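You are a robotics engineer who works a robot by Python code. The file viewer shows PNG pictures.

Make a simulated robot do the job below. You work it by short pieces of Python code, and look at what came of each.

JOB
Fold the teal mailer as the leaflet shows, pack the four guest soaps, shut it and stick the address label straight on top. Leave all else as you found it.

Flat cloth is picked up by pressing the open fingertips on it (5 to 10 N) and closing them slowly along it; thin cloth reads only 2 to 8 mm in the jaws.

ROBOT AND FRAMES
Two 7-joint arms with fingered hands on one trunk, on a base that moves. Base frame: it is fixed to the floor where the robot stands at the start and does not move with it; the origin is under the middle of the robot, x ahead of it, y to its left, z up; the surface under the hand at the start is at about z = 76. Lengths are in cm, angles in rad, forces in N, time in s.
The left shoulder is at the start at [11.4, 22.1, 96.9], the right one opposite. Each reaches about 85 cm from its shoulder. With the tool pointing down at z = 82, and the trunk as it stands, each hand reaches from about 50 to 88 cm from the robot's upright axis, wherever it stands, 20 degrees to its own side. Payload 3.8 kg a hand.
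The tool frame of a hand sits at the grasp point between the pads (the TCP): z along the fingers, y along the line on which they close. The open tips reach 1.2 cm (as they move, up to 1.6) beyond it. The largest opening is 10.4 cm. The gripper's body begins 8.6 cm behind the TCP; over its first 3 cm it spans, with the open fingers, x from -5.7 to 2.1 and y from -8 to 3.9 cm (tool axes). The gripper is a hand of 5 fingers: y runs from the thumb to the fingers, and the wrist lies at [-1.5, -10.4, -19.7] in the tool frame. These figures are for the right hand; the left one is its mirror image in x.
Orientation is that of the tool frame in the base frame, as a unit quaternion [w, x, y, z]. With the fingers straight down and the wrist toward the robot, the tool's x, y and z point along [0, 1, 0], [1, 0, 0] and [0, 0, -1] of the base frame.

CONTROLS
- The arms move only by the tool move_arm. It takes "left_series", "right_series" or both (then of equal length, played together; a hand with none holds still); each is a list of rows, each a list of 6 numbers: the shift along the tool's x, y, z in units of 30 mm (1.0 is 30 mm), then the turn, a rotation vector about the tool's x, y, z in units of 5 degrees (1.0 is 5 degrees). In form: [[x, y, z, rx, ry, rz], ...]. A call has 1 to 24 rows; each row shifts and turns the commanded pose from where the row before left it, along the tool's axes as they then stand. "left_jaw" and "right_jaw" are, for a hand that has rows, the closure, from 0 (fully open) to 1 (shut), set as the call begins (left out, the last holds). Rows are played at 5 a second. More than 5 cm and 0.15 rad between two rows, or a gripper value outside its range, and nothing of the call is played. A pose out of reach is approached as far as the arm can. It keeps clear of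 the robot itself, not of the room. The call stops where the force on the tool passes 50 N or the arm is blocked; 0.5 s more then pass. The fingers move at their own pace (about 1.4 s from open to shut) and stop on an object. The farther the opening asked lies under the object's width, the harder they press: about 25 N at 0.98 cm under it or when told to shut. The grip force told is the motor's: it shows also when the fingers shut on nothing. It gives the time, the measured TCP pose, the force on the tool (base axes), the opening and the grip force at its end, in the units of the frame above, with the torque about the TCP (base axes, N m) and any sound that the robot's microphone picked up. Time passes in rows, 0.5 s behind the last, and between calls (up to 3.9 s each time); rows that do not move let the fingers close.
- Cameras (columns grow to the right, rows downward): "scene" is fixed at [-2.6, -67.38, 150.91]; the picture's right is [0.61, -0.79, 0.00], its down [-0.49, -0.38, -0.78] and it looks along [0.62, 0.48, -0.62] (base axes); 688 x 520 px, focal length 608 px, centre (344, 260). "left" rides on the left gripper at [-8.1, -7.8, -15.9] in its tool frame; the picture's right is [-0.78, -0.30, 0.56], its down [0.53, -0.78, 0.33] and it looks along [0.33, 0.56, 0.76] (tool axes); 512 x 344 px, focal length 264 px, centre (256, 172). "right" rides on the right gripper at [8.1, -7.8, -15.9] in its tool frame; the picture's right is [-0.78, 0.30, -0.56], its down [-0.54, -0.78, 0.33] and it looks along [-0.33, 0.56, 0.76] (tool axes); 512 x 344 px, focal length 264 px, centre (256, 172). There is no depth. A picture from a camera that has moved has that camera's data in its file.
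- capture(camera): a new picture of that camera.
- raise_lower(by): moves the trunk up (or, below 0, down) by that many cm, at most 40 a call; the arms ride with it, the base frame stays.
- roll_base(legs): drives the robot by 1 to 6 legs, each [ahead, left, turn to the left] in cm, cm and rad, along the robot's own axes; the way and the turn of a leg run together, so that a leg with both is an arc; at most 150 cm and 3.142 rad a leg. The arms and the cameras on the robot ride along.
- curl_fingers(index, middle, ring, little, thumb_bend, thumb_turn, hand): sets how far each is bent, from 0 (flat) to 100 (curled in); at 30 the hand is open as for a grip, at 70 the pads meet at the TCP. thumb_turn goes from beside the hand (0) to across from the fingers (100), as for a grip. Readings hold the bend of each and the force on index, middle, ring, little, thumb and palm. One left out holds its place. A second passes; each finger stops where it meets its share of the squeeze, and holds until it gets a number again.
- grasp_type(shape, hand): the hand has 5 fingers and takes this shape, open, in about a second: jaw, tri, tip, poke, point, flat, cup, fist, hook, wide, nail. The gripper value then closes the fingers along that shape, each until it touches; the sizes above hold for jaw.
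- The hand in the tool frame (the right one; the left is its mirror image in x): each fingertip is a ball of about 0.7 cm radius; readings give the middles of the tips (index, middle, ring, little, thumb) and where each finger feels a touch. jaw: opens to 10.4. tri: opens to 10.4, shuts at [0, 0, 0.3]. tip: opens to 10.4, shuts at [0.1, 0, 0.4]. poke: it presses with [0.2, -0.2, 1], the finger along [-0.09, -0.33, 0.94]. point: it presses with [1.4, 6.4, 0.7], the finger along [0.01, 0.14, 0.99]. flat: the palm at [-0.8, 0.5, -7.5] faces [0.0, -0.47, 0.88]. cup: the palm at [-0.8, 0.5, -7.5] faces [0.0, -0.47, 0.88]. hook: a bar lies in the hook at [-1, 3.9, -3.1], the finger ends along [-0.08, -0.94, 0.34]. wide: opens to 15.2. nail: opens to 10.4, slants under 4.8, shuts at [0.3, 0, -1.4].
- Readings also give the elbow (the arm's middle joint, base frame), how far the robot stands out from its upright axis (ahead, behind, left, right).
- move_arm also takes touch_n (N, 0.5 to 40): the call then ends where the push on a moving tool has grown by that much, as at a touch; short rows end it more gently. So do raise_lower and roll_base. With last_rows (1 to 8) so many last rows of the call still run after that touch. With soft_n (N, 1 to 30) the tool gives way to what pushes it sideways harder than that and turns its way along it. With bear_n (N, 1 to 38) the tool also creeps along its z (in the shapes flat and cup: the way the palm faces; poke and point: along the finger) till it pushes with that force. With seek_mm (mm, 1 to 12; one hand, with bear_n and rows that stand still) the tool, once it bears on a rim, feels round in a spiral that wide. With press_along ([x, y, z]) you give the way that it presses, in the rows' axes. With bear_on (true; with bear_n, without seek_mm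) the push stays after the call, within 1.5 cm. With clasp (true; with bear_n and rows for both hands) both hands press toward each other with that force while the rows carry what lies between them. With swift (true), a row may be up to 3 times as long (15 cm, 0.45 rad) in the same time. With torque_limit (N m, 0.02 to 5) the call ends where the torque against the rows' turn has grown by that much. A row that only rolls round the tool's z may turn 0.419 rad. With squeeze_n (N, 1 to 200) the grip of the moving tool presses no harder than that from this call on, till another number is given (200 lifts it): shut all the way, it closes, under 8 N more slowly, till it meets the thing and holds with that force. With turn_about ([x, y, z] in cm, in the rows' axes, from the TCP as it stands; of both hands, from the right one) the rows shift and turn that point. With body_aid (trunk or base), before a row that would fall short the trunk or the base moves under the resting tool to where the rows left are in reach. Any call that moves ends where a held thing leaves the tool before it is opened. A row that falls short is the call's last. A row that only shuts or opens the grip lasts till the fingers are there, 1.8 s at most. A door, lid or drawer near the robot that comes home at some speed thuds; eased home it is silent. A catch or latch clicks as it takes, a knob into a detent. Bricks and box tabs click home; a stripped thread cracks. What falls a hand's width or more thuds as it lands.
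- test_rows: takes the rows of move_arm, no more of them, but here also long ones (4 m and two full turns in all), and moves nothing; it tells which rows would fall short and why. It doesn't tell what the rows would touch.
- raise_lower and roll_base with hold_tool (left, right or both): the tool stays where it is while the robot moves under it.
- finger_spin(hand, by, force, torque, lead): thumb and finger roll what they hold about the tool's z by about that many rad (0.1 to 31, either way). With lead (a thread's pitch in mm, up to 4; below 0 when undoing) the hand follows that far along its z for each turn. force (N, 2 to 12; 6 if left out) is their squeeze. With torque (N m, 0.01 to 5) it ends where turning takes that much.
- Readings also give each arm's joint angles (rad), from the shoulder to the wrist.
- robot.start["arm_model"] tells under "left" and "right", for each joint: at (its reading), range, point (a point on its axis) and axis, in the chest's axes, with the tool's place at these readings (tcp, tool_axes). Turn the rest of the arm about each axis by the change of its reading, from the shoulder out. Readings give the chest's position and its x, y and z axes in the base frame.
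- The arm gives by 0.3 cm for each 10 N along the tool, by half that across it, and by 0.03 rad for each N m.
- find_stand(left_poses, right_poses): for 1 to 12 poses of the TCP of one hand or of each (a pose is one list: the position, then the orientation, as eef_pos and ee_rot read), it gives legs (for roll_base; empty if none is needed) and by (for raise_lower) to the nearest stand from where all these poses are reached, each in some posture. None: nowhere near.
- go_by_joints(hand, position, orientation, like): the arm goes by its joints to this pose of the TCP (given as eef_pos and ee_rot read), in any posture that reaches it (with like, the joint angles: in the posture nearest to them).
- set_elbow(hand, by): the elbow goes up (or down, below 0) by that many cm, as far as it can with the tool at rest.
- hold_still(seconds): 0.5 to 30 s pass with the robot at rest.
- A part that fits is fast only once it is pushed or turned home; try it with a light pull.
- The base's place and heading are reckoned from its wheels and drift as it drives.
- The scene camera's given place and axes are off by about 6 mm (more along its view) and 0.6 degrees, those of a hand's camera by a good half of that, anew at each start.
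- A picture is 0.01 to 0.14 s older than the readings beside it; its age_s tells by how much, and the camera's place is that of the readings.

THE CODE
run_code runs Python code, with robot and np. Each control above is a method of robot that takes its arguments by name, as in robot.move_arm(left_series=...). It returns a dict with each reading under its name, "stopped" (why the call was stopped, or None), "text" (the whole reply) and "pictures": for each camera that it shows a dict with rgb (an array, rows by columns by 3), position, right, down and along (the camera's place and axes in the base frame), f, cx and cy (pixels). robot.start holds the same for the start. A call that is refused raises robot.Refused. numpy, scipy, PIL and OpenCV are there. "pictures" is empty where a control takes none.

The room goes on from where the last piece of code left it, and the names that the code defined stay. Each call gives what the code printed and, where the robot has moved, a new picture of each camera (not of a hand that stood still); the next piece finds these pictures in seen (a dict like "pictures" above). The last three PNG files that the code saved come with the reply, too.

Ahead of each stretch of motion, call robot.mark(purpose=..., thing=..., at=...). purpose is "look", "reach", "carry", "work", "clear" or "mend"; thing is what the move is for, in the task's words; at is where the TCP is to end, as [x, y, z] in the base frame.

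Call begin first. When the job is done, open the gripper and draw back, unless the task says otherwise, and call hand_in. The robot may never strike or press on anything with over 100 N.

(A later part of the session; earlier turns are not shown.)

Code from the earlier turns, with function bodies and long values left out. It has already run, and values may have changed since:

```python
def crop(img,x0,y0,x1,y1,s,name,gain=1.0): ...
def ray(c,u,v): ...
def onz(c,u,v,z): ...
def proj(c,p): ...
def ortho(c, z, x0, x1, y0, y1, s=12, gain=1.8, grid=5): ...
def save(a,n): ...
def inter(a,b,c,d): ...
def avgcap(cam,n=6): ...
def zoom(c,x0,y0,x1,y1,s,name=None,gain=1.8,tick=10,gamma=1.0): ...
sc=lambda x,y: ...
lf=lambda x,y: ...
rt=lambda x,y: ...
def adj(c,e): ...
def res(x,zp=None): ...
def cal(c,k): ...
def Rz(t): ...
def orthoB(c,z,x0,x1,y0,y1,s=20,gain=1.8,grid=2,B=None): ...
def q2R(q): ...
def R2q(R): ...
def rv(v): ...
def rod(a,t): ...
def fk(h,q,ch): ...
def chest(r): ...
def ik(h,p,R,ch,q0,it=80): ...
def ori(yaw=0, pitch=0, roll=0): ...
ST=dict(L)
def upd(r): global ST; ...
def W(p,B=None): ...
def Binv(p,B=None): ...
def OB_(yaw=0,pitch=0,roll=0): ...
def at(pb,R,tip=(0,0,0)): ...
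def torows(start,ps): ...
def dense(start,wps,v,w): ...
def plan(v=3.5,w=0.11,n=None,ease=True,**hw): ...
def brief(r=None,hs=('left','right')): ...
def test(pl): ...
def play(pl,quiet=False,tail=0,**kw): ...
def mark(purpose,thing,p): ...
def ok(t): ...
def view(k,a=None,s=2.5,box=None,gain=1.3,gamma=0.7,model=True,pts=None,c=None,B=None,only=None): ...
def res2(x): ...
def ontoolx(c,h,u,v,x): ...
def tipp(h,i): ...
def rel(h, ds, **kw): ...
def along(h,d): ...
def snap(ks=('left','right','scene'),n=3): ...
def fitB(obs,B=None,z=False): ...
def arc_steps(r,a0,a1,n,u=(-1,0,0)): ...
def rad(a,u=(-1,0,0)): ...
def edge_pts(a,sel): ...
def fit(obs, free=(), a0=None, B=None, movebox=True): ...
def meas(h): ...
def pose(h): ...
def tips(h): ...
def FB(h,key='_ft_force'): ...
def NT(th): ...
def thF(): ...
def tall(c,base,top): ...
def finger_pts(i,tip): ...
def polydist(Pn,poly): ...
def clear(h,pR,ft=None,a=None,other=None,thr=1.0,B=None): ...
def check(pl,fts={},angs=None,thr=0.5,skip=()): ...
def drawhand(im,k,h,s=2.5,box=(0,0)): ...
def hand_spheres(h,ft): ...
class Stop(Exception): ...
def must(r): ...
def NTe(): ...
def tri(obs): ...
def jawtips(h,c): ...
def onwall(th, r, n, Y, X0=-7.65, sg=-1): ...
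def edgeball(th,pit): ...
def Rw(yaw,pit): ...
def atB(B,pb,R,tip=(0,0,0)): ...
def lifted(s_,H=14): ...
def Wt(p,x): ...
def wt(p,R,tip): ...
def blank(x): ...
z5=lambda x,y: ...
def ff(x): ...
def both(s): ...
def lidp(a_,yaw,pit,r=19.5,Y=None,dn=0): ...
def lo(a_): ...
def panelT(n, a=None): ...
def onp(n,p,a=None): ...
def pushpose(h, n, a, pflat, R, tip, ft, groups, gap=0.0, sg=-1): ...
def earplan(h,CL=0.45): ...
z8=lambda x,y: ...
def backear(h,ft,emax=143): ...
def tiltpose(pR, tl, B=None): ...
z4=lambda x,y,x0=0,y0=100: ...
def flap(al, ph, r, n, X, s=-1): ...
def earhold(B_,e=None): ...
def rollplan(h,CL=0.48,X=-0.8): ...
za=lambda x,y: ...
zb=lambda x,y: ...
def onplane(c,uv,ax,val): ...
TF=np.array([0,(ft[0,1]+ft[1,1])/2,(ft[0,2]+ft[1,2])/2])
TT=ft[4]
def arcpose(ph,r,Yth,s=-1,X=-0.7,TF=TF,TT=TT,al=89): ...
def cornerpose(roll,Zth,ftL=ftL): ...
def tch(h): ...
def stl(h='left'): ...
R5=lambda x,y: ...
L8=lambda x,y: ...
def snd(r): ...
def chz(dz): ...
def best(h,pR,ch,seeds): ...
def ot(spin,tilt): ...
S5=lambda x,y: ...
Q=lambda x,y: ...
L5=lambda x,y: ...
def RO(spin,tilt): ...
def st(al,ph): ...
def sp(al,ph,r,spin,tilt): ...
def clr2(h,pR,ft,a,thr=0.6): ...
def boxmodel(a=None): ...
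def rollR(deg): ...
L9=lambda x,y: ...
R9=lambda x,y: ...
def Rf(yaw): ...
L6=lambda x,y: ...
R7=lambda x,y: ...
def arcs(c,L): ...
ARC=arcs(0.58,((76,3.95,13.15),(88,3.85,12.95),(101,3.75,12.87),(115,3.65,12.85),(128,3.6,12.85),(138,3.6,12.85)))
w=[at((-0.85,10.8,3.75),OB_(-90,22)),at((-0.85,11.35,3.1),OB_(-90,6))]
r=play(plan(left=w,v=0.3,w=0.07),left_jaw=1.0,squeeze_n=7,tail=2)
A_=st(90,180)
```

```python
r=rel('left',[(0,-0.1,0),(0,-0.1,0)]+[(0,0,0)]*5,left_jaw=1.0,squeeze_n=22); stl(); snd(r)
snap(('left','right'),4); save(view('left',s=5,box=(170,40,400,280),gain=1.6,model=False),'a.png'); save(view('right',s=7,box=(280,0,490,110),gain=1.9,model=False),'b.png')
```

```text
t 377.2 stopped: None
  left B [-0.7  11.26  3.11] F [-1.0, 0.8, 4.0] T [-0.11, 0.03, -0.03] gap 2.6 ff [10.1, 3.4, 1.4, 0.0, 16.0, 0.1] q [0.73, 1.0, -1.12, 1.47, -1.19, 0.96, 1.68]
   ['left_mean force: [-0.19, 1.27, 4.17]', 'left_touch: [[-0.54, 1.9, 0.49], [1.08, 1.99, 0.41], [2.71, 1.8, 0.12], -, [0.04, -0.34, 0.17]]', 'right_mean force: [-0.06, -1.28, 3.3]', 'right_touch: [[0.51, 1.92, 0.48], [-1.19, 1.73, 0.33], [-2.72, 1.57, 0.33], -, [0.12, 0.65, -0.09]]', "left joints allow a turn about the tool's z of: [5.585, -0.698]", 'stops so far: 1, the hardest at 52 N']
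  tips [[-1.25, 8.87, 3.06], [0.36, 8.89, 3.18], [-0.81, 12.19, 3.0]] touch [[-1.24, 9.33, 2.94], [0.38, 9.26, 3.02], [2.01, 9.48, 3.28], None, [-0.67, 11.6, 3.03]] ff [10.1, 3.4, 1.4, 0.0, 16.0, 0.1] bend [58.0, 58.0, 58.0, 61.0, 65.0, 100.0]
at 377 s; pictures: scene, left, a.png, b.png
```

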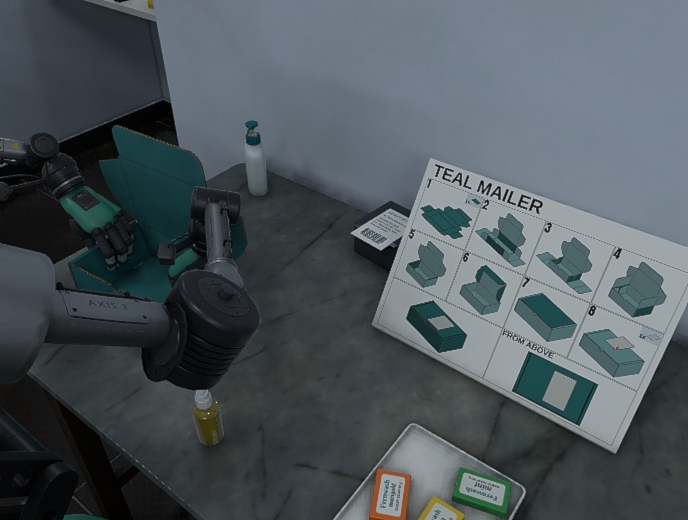

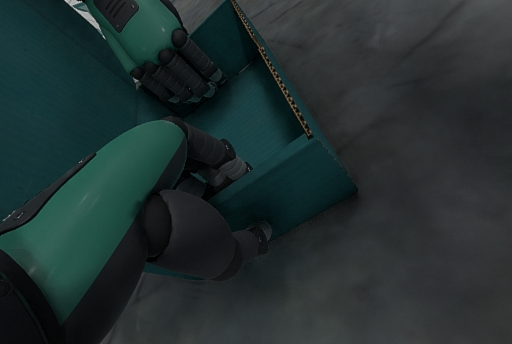

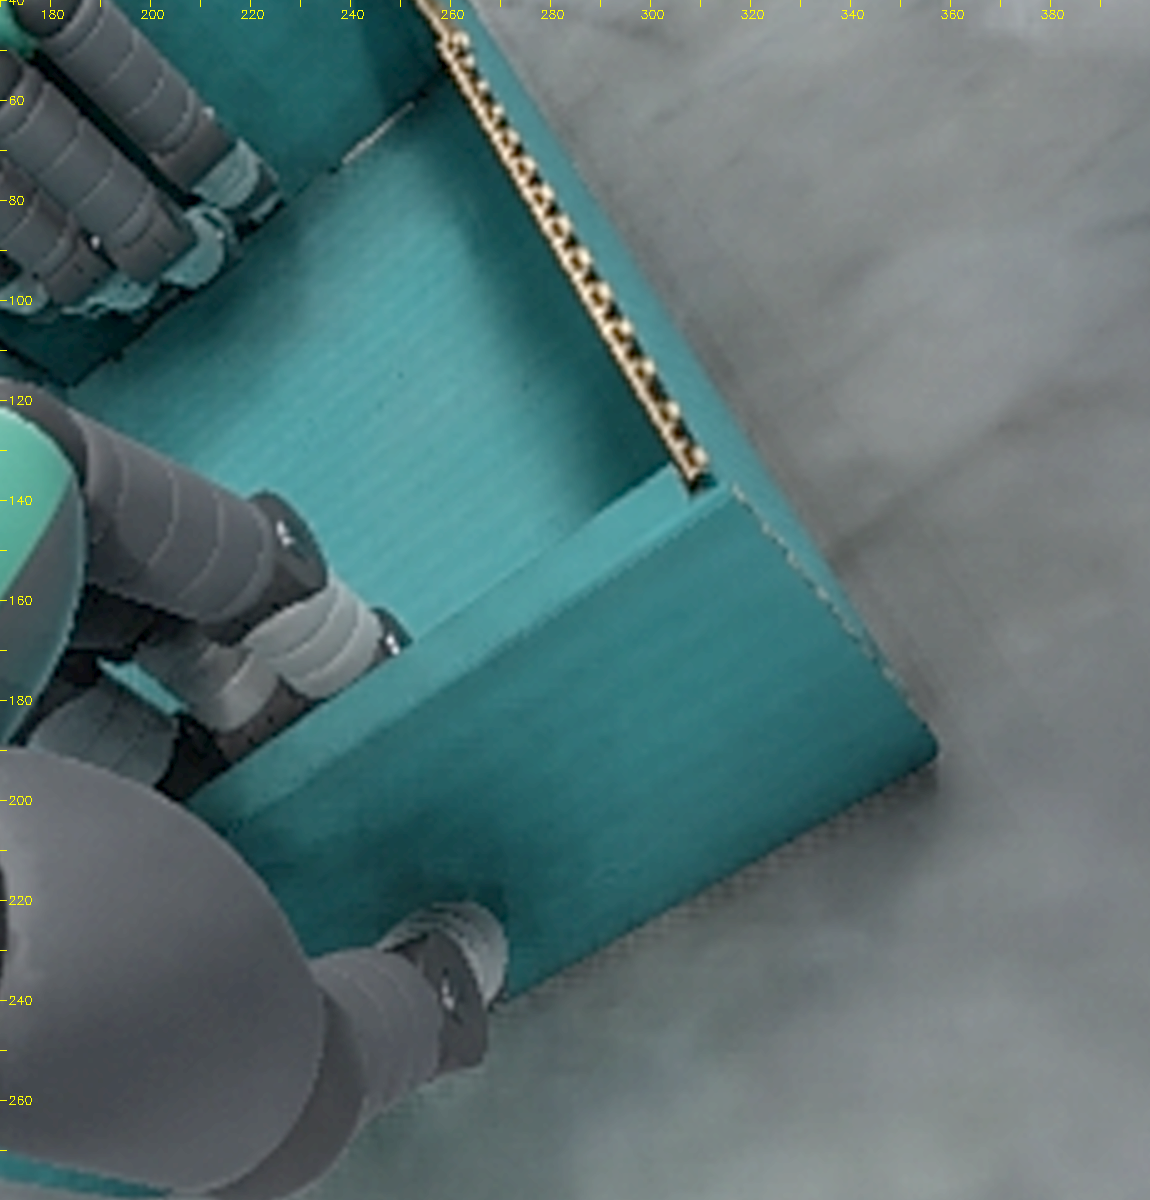

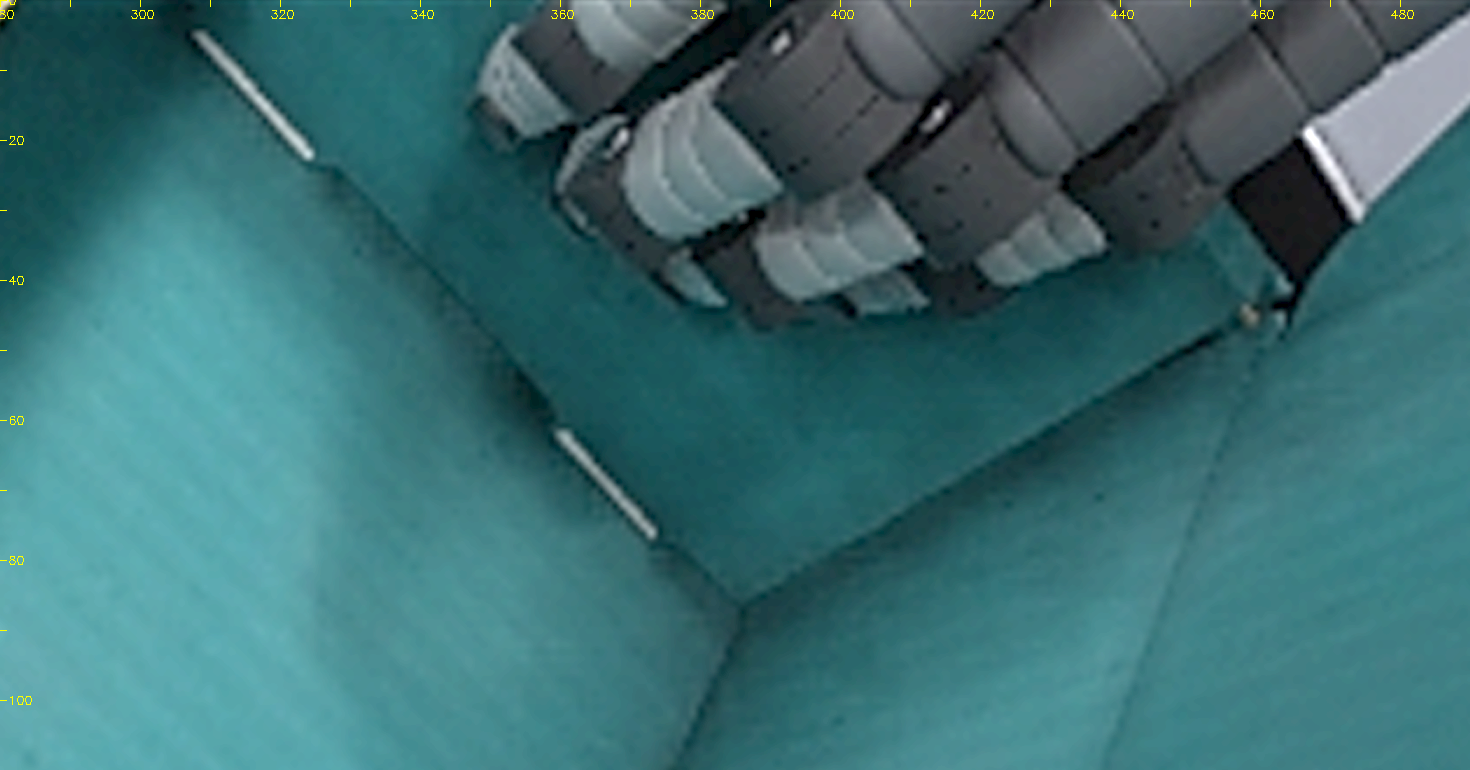

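```python
p,R=pose('left'); ftl=np.array(ST['left_fingertips']); c_t=(ftl[0]+ftl[4])/2; c_t[0]=0; pc=Binv(p+R@c_t); print(pc,c_t)
tg=at(pc+[0,0.25,0.1],OB_(-90,20),c_t)
mark('work','left side wall of the mailer',tg[0])
r=play(plan(left=[tg],v=0.3,w=0.035),left_jaw=1.0,squeeze_n=25,tail=2); stl(); snd(r)
snap(('left','right'),4); save(view('left',s=5,box=(170,40,400,280),gain=1.6,model=False),'a.png'); save(view('right',s=7,box=(280,0,490,110),gain=1.9,model=False),'b.png')
```

```text
[-0.69 10.51  2.91] [0.   0.72 0.28]
t 379.5 stopped: None
  left B [-0.86 11.59  2.95] F [0.0, 2.8, 0.5] T [0.16, -0.11, -0.09] gap 2.28 ff [8.6, 2.9, 1.4, 2.3, 18.0, 0.0] q [0.62, 0.95, -1.0, 1.29, -0.9, 1.08, 1.36]
   ['left_mean force: [-0.04, 2.46, 0.47]', 'left_touch: [[-0.67, 1.57, 0.2], [1.08, 1.55, 0.06], [2.72, 1.48, -0.18], [4.22, 1.72, -1.25], [-0.11, -0.03, 0.06]]', 'right_mean force: [-0.5, -1.67, 4.0]', 'right_touch: [[0.53, 1.86, 0.42], [-1.17, 1.78, 0.5], [-2.66, 1.58, 0.31], -, [0.1, 0.72, -0.12]]', "left joints allow a turn about the tool's z of: [6.283, -0.873]", 'stops so far: 1, the hardest at 52 N']
  tips [[-1.43, 9.79, 3.37], [0.28, 9.66, 3.38], [-0.9, 12.19, 2.84]] touch [[-1.54, 10.09, 3.32], [0.22, 10.15, 3.44], [1.86, 10.29, 3.64], [3.36, 10.41, 4.73], [-0.97, 11.64, 2.91]] ff [8.6, 2.9, 1.4, 2.3, 18.0, 0.0] bend [62.0, 61.0, 61.0, 60.0, 79.0, 100.0]
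at 380 s; pictures: scene, left, a.png, b.png
```

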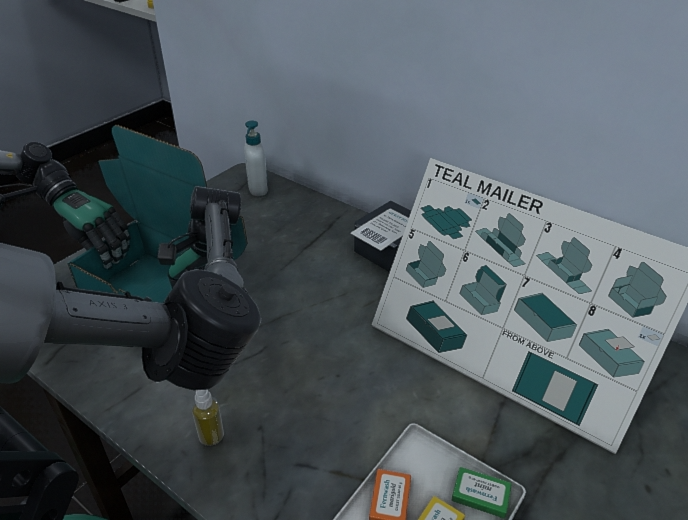

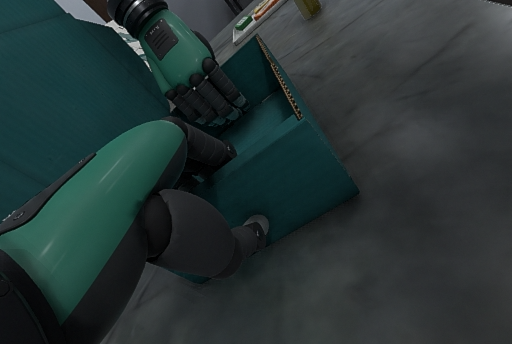

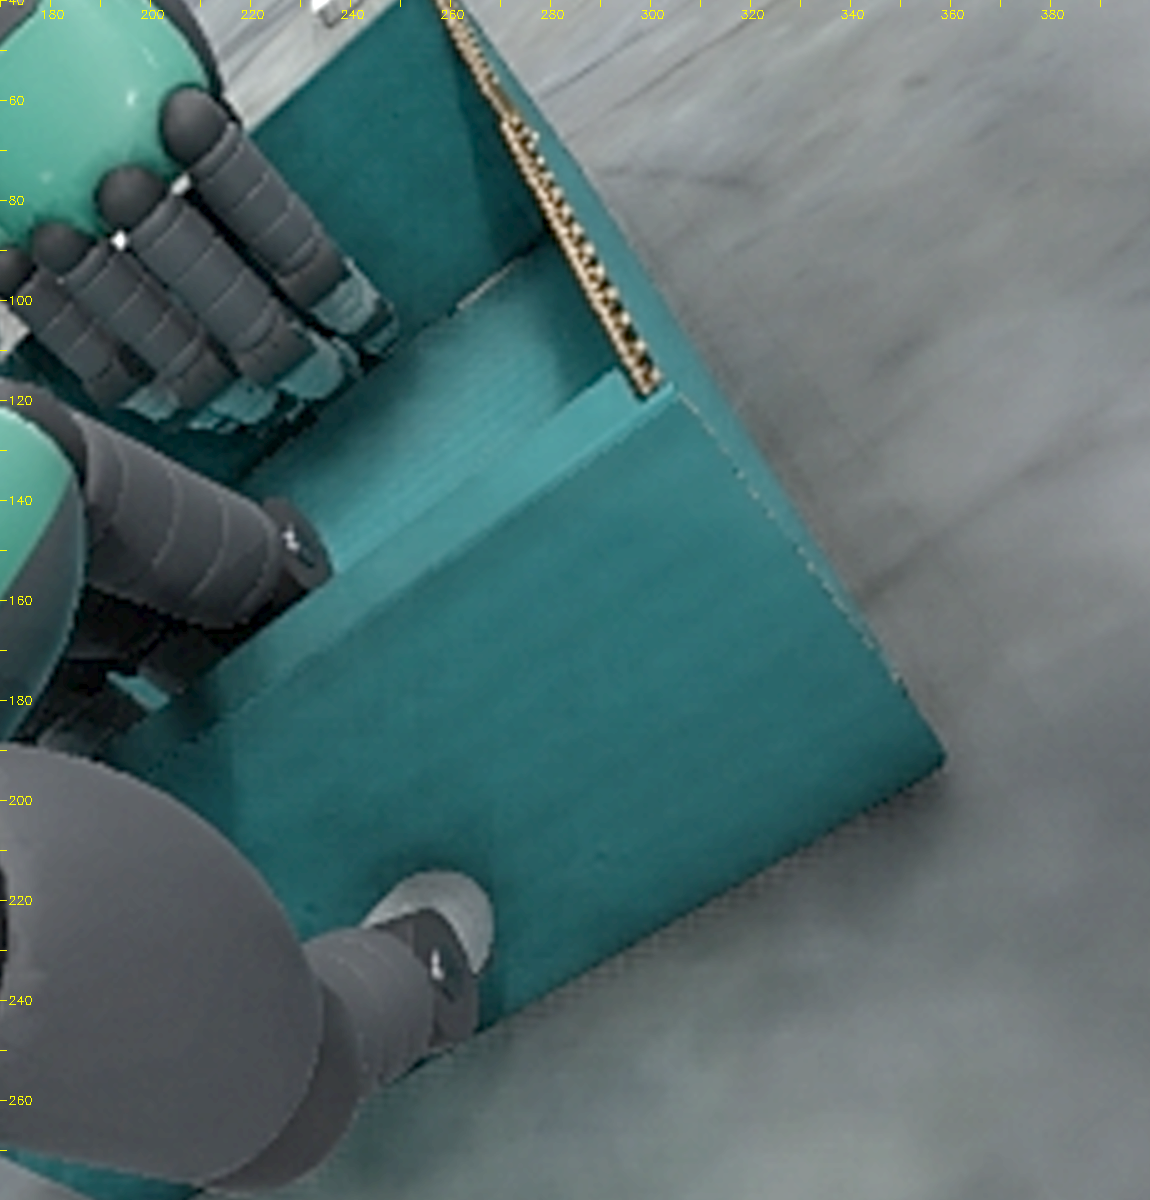

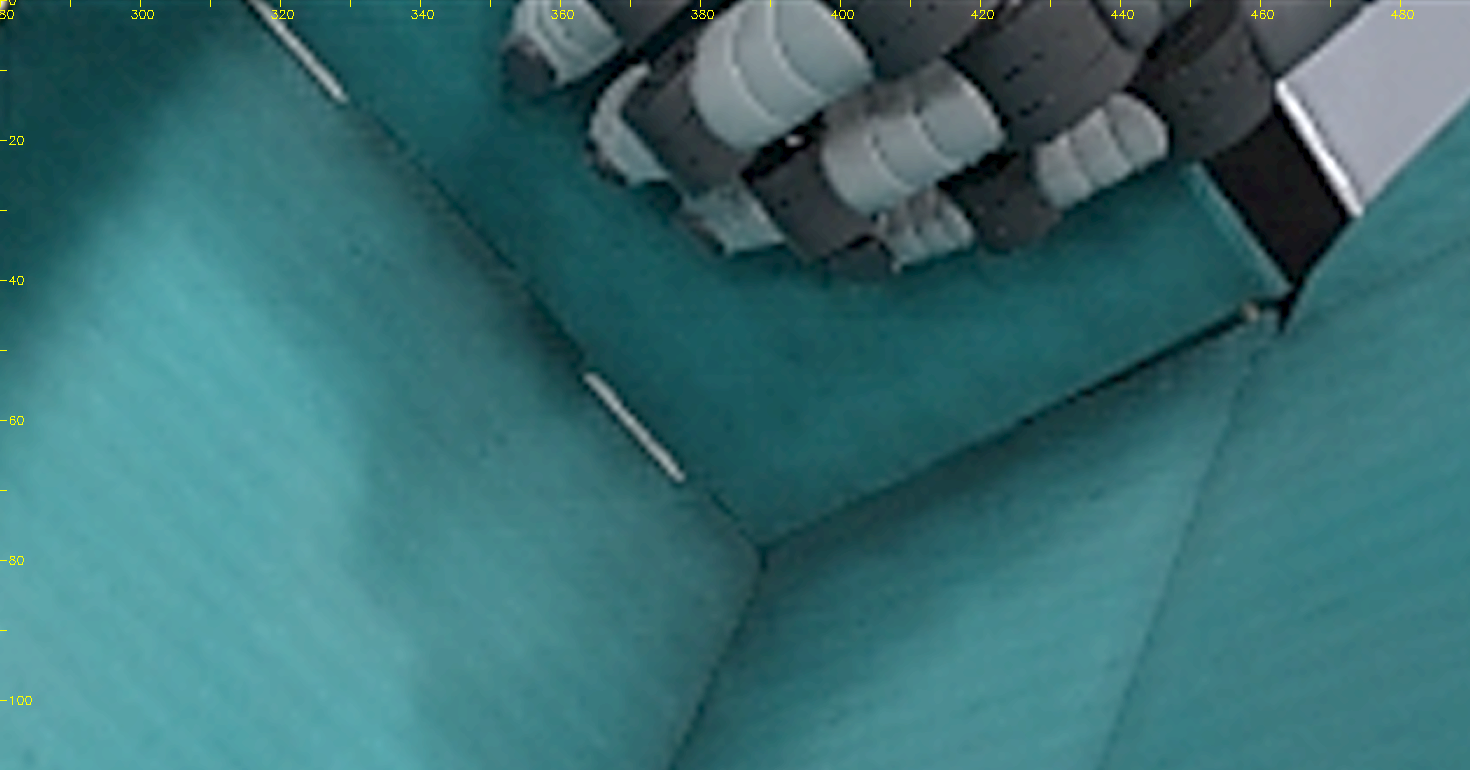

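```python
p,R=pose('left'); ftl=np.array(ST['left_fingertips']); c_t=(ftl[0]+ftl[4])/2; c_t[0]=0; pc=Binv(p+R@c_t); print(pc,c_t)
tg=at(pc+[0,0.3,0.05],OB_(-90,28),c_t); print(clear('left',tg,ftl,st(90,172),thr=0.5))
mark('work','left side wall of the mailer',tg[0])
r=play(plan(left=[tg],v=0.3,w=0.03),left_jaw=1.0,squeeze_n=28,tail=3); stl(); snd(r)
snap(('left','right'),4); save(view('left',s=5,box=(170,40,400,280),gain=1.6,model=False),'a.png'); save(view('right',s=7,box=(280,0,490,110),gain=1.9,model=False),'b.png')
```

```text
[-0.86 10.94  3.08] [0.   0.65 0.11]
{'f3-iL': -0.8, 'f3t-iL': -0.7, 'f3-oL': -0.5, 'f3-eBL': -0.4, 'f2t-iL': -0.3, 'f0t-iL': -0.3, 'tht-oL': -0.2, 'f1t-iL': -0.2, 'f3t-eBL': -0.1, 'tht-eFL': 0.1, 'f0-iL': 0.1, 'f3t-oL': 0.2, 'f2-iL': 0.2, 'f1-iL': 0.4}
t 381.4 stopped: None
  left B [-0.67 11.87  2.72] F [-0.2, -2.0, 2.6] T [0.99, 0.09, -0.53] gap 2.01 ff [11.8, 2.1, 1.9, 11.1, 26.1, 0.0] q [0.59, 0.9, -0.95, 1.17, -0.8, 1.18, 1.23]
   ['left_mean force: [-0.07, -2.5, 2.88]', 'left_touch: [[-0.71, 1.29, 0.14], [0.97, 1.29, 0.04], [2.76, 1.26, -0.22], [4.7, 2.75, -3.53], [-0.05, -0.03, 0.18]]', 'right_mean force: [1.77, 0.11, 5.17]', 'right_touch: [[0.48, 1.92, 0.52], [-1.07, 1.8, 0.54], [-2.68, 1.72, 0.36], -, [0.16, 0.69, -0.08]]', "left joints allow a turn about the tool's z of: [6.283, -1.222]", 'stops so far: 1, the hardest at 52 N']
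  tips [[-1.3, 10.15, 3.3], [0.31, 10.16, 3.42], [-0.81, 12.2, 2.63]] touch [[-1.41, 10.64, 3.23], [0.27, 10.66, 3.33], [2.06, 10.77, 3.56], [3.98, 10.9, 7.2], [-0.72, 11.79, 2.61]] ff [11.8, 2.1, 1.9, 11.1, 26.1, 0.0] bend [63.0, 63.0, 63.0, 60.0, 77.0, 100.0]
at 381 s; pictures: scene, left, a.png, b.png
```

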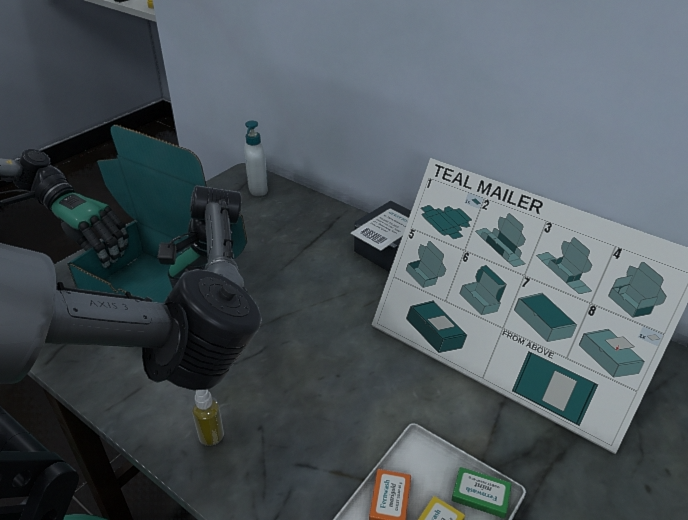

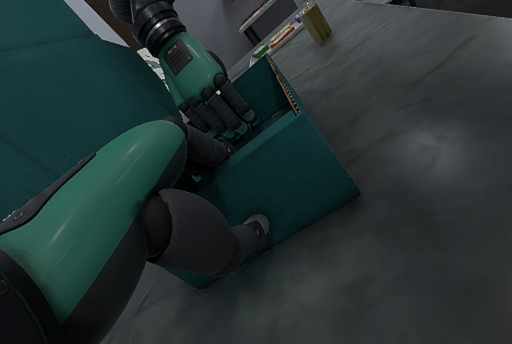

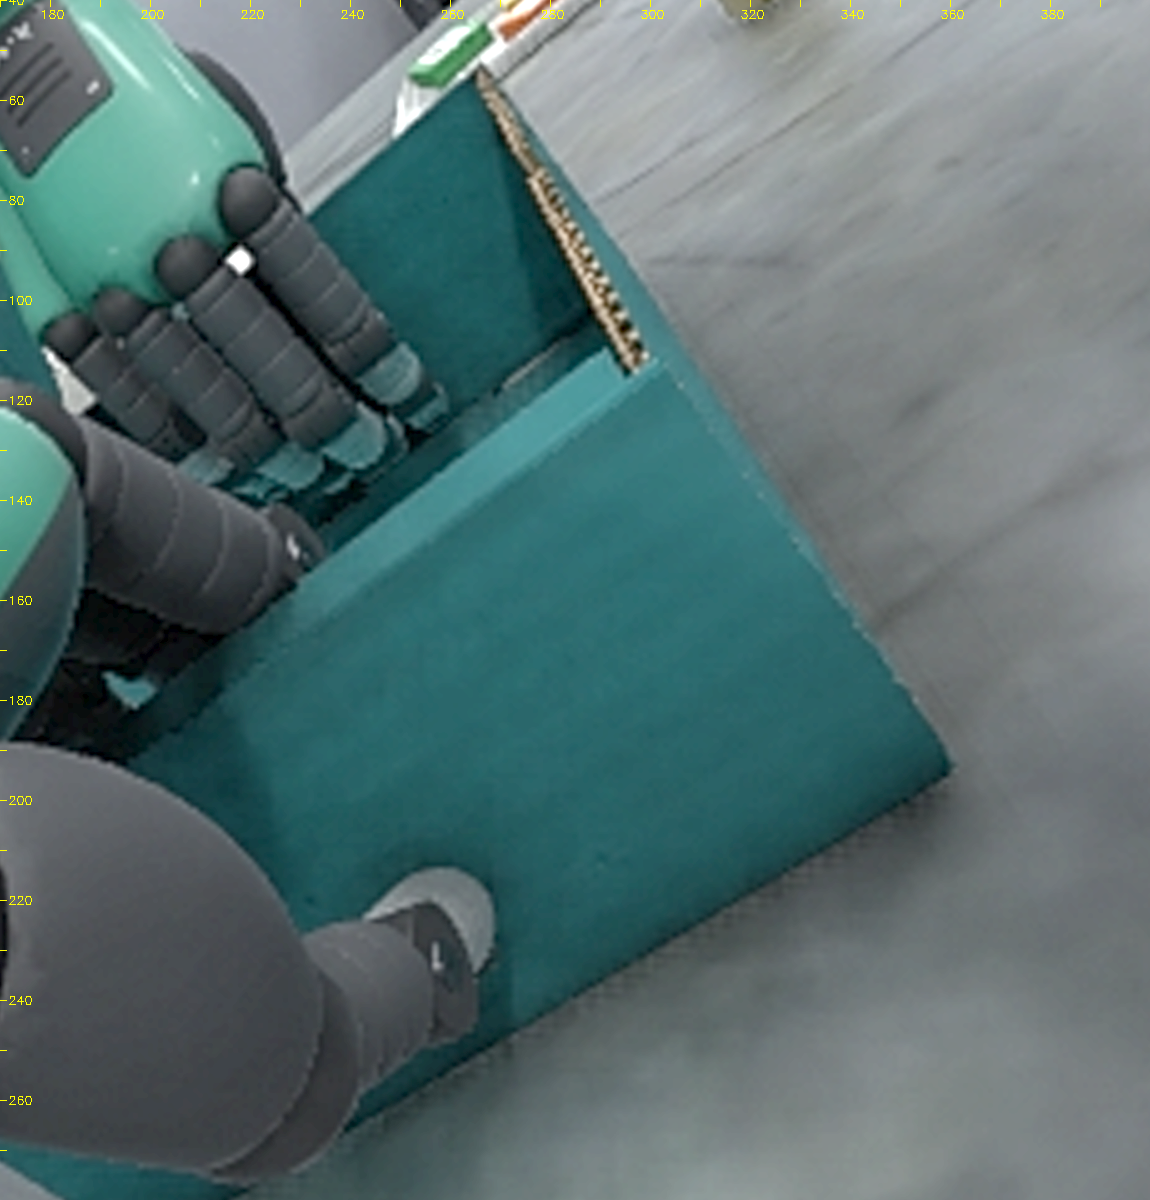

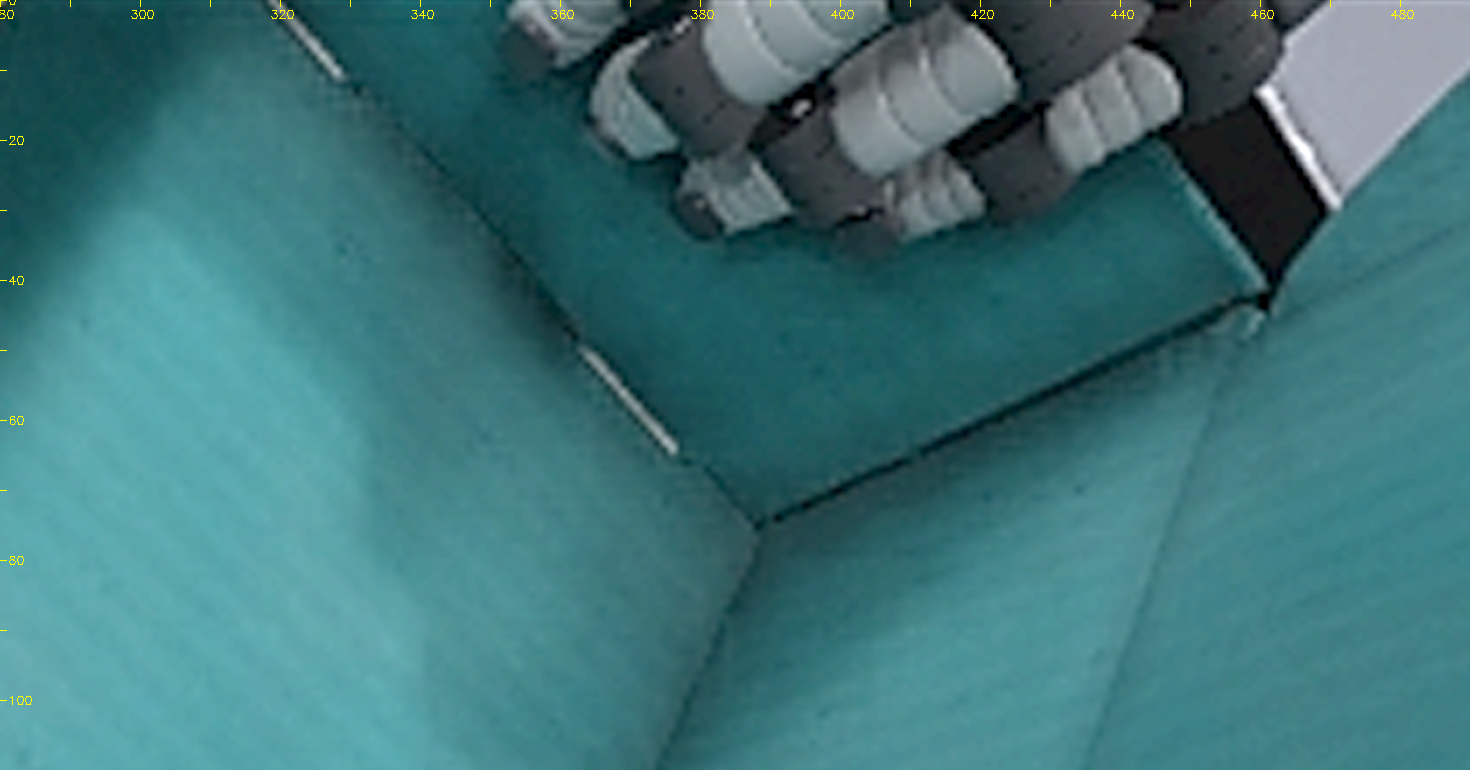

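```python
r=upd(robot.curl_fingers(little=40,hand='left')); brief(r,('left',)); stl(); snd(r)
snap(('left','right'),4); save(view('left',s=5,box=(170,40,400,280),gain=1.6,model=False),'a.png'); save(view('right',s=12,box=(300,0,410,90),gain=1.9,model=False),'b.png')
```

```text
t 382.3 stopped: None
  left B [-0.82 11.77  2.86] F [-1.5, 0.0, 1.9] T [0.56, 0.02, -0.04] gap 0.75 ff [13.7, 2.7, 3.1, 0.0, 20.2, 0.0] q [0.57, 0.9, -0.94, 1.17, -0.78, 1.18, 1.22]
   ['left_mean force: [-0.41, -1.22, 2.31]', 'left_touch: [[-0.86, 2.93, -3.5], [0.97, 1.35, 0.03], [2.75, 1.46, -0.25], -, [-0.16, 0.07, 0.17]]', 'right_mean force: [0.77, -0.43, 4.0]', 'right_touch: [[0.47, 1.92, 0.48], [-1.13, 1.84, 0.56], [-2.67, 1.72, 0.23], -, [0.08, 0.7, -0.1]]', 'stops so far: 1, the hardest at 52 N']
  tips [[-1.43, 10.02, 3.48], [0.18, 10.02, 3.49], [-0.96, 12.0, 2.73]] touch [[-1.71, 10.78, 7.31], [0.14, 10.56, 3.46], [1.92, 10.58, 3.77], None, [-0.98, 11.63, 2.74]] ff [13.7, 2.7, 3.1, 0.0, 20.2, 0.0] bend [62.0, 62.0, 61.0, 50.0, 77.0, 100.0]
at 382 s; pictures: scene, left, a.png, b.png
```

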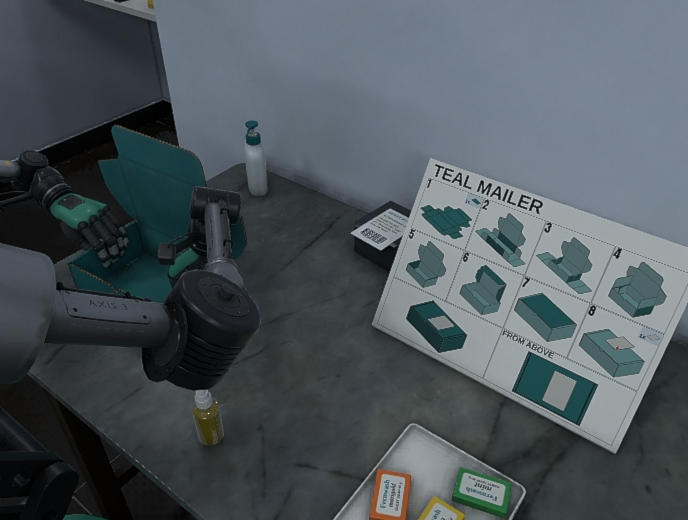

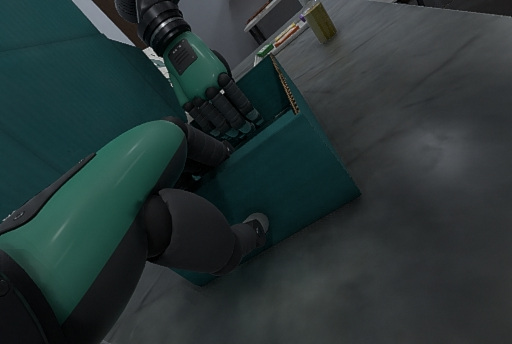

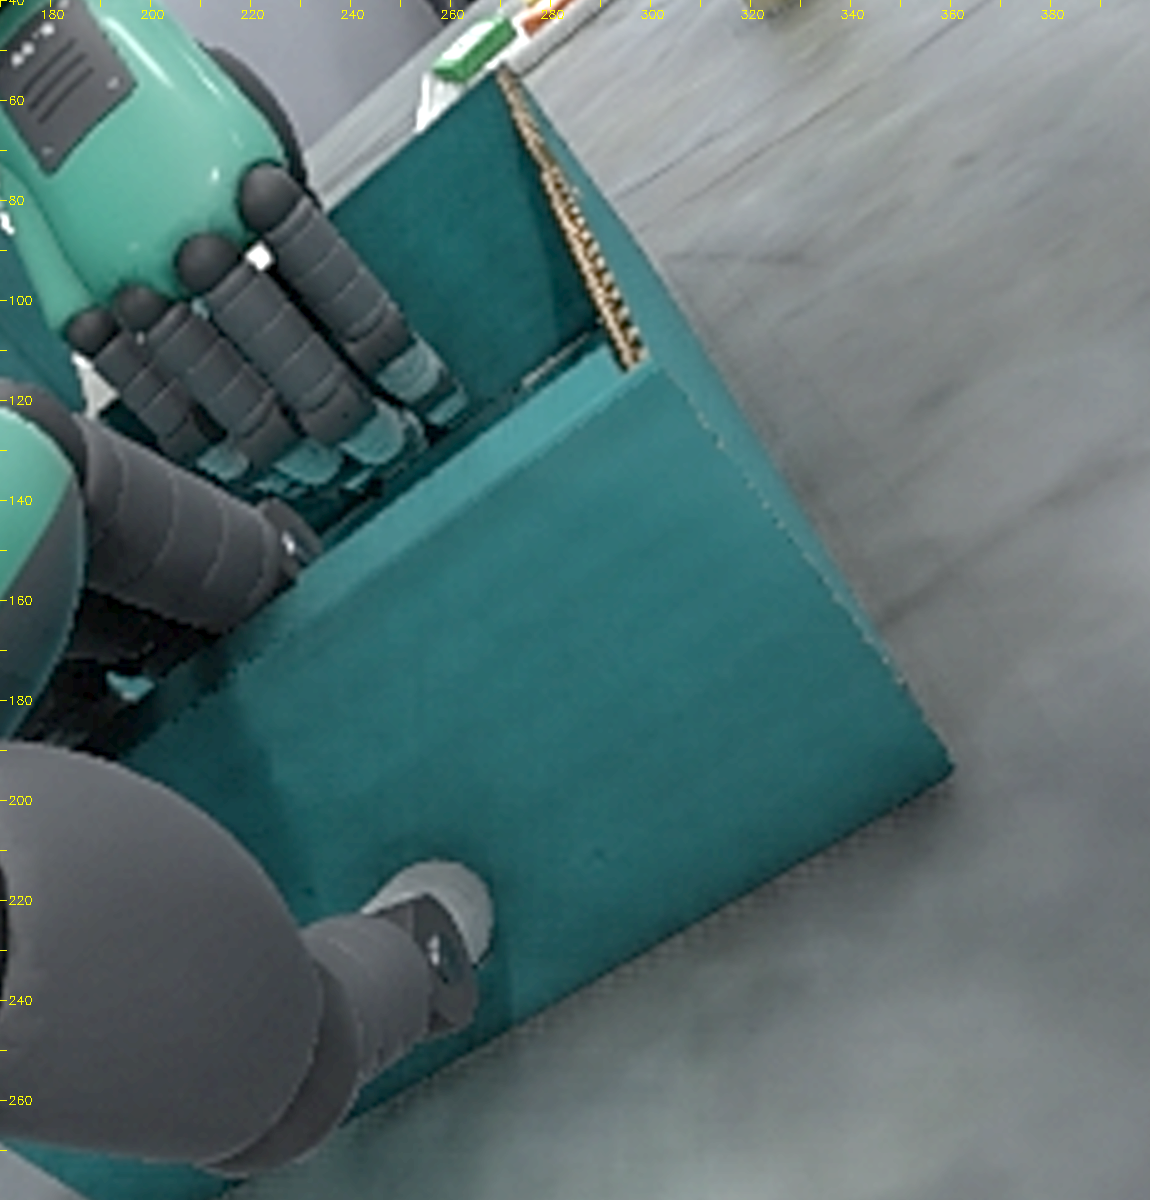

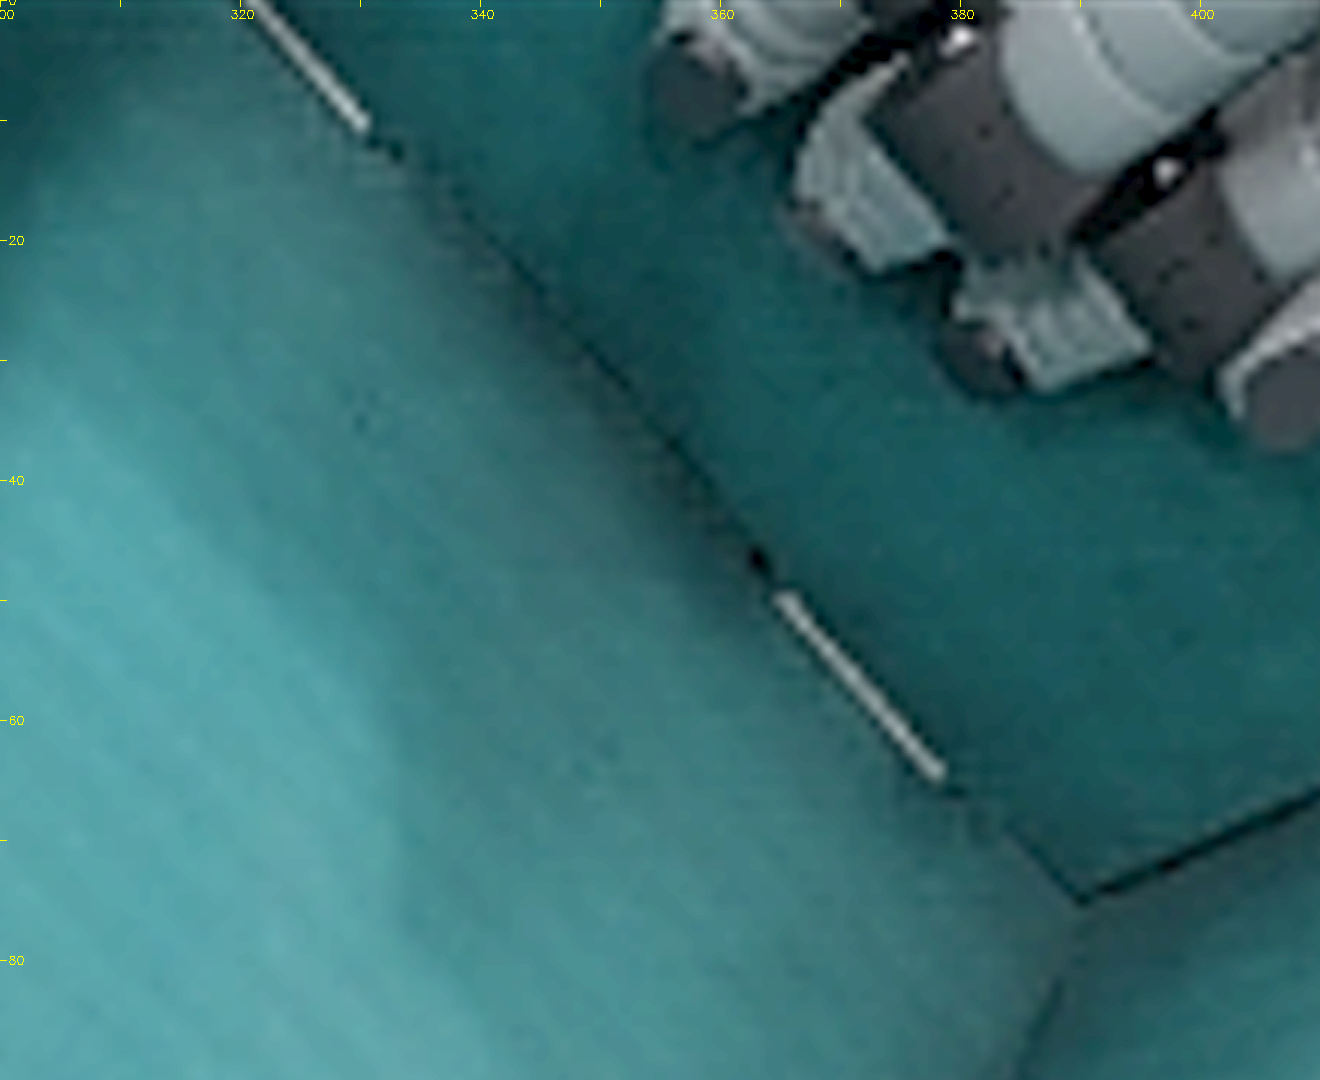

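```python
c_t=np.array([0,0.45,0.2])
t1=at((-0.85,11.1,2.6),OB_(-90,0),c_t); t2=at((-0.85,11.3,2.65),OB_(-90,13),c_t)
ftc=np.array(ST['left_fingertips']); ftc[3]=[4.3,1.6,-1.2]
print(clear('left',t2,ftc,st(90,180),thr=0.5))
mark('work','left side wall of the mailer',t2[0])
r=play(plan(left=[t1],v=0.5,w=0.09),left_jaw=1.0,squeeze_n=3); stl(); snd(r)
r=play(plan(left=[t2],v=0.3,w=0.03),left_jaw=1.0,squeeze_n=26,tail=2); stl(); snd(r)
snap(('left','right'),4); save(view('left',s=5,box=(170,40,400,280),gain=1.6,model=False),'a.png'); save(view('right',s=12,box=(300,0,410,90),gain=1.9,model=False),'b.png')
```

```text
{'tht-oL': -0.6, 'tht-eFL': -0.3, 'f3-iL': -0.3, 'f3t-iL': -0.2, 'f3-eBL': 0.1, 'tht-iL': 0.1, 'f3t-eBL': 0.2, 'f3-oL': 0.3, 'f1t-iL': 0.4, 'f2t-iL': 0.4, 'f0t-iL': 0.4}
t 384.3 stopped: None
  left B [-0.67 11.69  2.96] F [0.7, -1.7, 1.6] T [-0.01, 0.0, -0.06] gap 0.9 ff [1.3, 1.5, 0.5, 0.0, 1.3, 0.1] q [0.77, 1.0, -1.17, 1.51, -1.29, 0.95, 1.79]
   ['left_touch: [[-0.58, 0.97, 0.41], [1.11, 0.96, 0.41], [2.85, 0.98, -0.07], -, [0.01, -0.13, 0.23]]', 'right_touch: [[0.5, 1.95, 0.49], [-1.11, 1.73, 0.49], [-2.65, 1.71, 0.25], -, [0.12, 0.67, -0.11]]', "left joints allow a turn about the tool's z of: [5.585, -0.698]", 'stops so far: 1, the hardest at 52 N']
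  tips [[-1.23, 10.11, 2.65], [0.42, 10.01, 2.51], [-0.65, 12.5, 2.59]] touch [[-1.25, 10.72, 2.57], [0.44, 10.73, 2.57], [2.18, 10.72, 3.04], None, [-0.66, 11.82, 2.73]] ff [1.3, 1.5, 0.5, 0.0, 1.3, 0.1] bend [63.0, 63.0, 64.0, 60.0, 71.0, 100.0]
t 386.7 stopped: None
  left B [-1.01 11.75  2.62] F [0.3, -0.2, 3.5] T [0.21, 0.1, -0.36] gap 0.67 ff [11.9, 6.6, 3.6, 6.2, 28.0, 0.0] q [0.66, 0.99, -1.06, 1.39, -1.03, 1.0, 1.5]
   ['left_mean force: [0.6, 0.0, 2.71]', 'left_touch: [[-0.66, 0.93, 0.27], [0.94, 0.78, 0.28], [2.65, 0.87, -0.15], [4.32, 1.09, -1.14], [0.0, -0.17, 0.27]]', 'right_mean force: [0.57, 1.11, 2.85]', 'right_touch: [[0.51, 1.84, 0.51], [-0.98, 1.94, 0.52], [-2.68, 1.74, 0.29], -, [0.16, 0.76, -0.12]]', "left joints allow a turn about the tool's z of: [4.363, -0.698]", 'stops so far: 1, the hardest at 52 N']
  tips [[-1.6, 10.46, 2.58], [-0.01, 10.35, 2.68], [-1.03, 12.21, 2.37]] touch [[-1.67, 10.79, 2.66], [-0.07, 10.93, 2.62], [1.64, 10.93, 3.06], [3.3, 10.93, 4.08], [-1.01, 11.86, 2.42]] ff [11.9, 6.6, 3.6, 6.2, 28.0, 0.0] bend [66.0, 65.0, 66.0, 66.0, 70.0, 100.0]
at 387 s; pictures: scene, left, a.png, b.png
```

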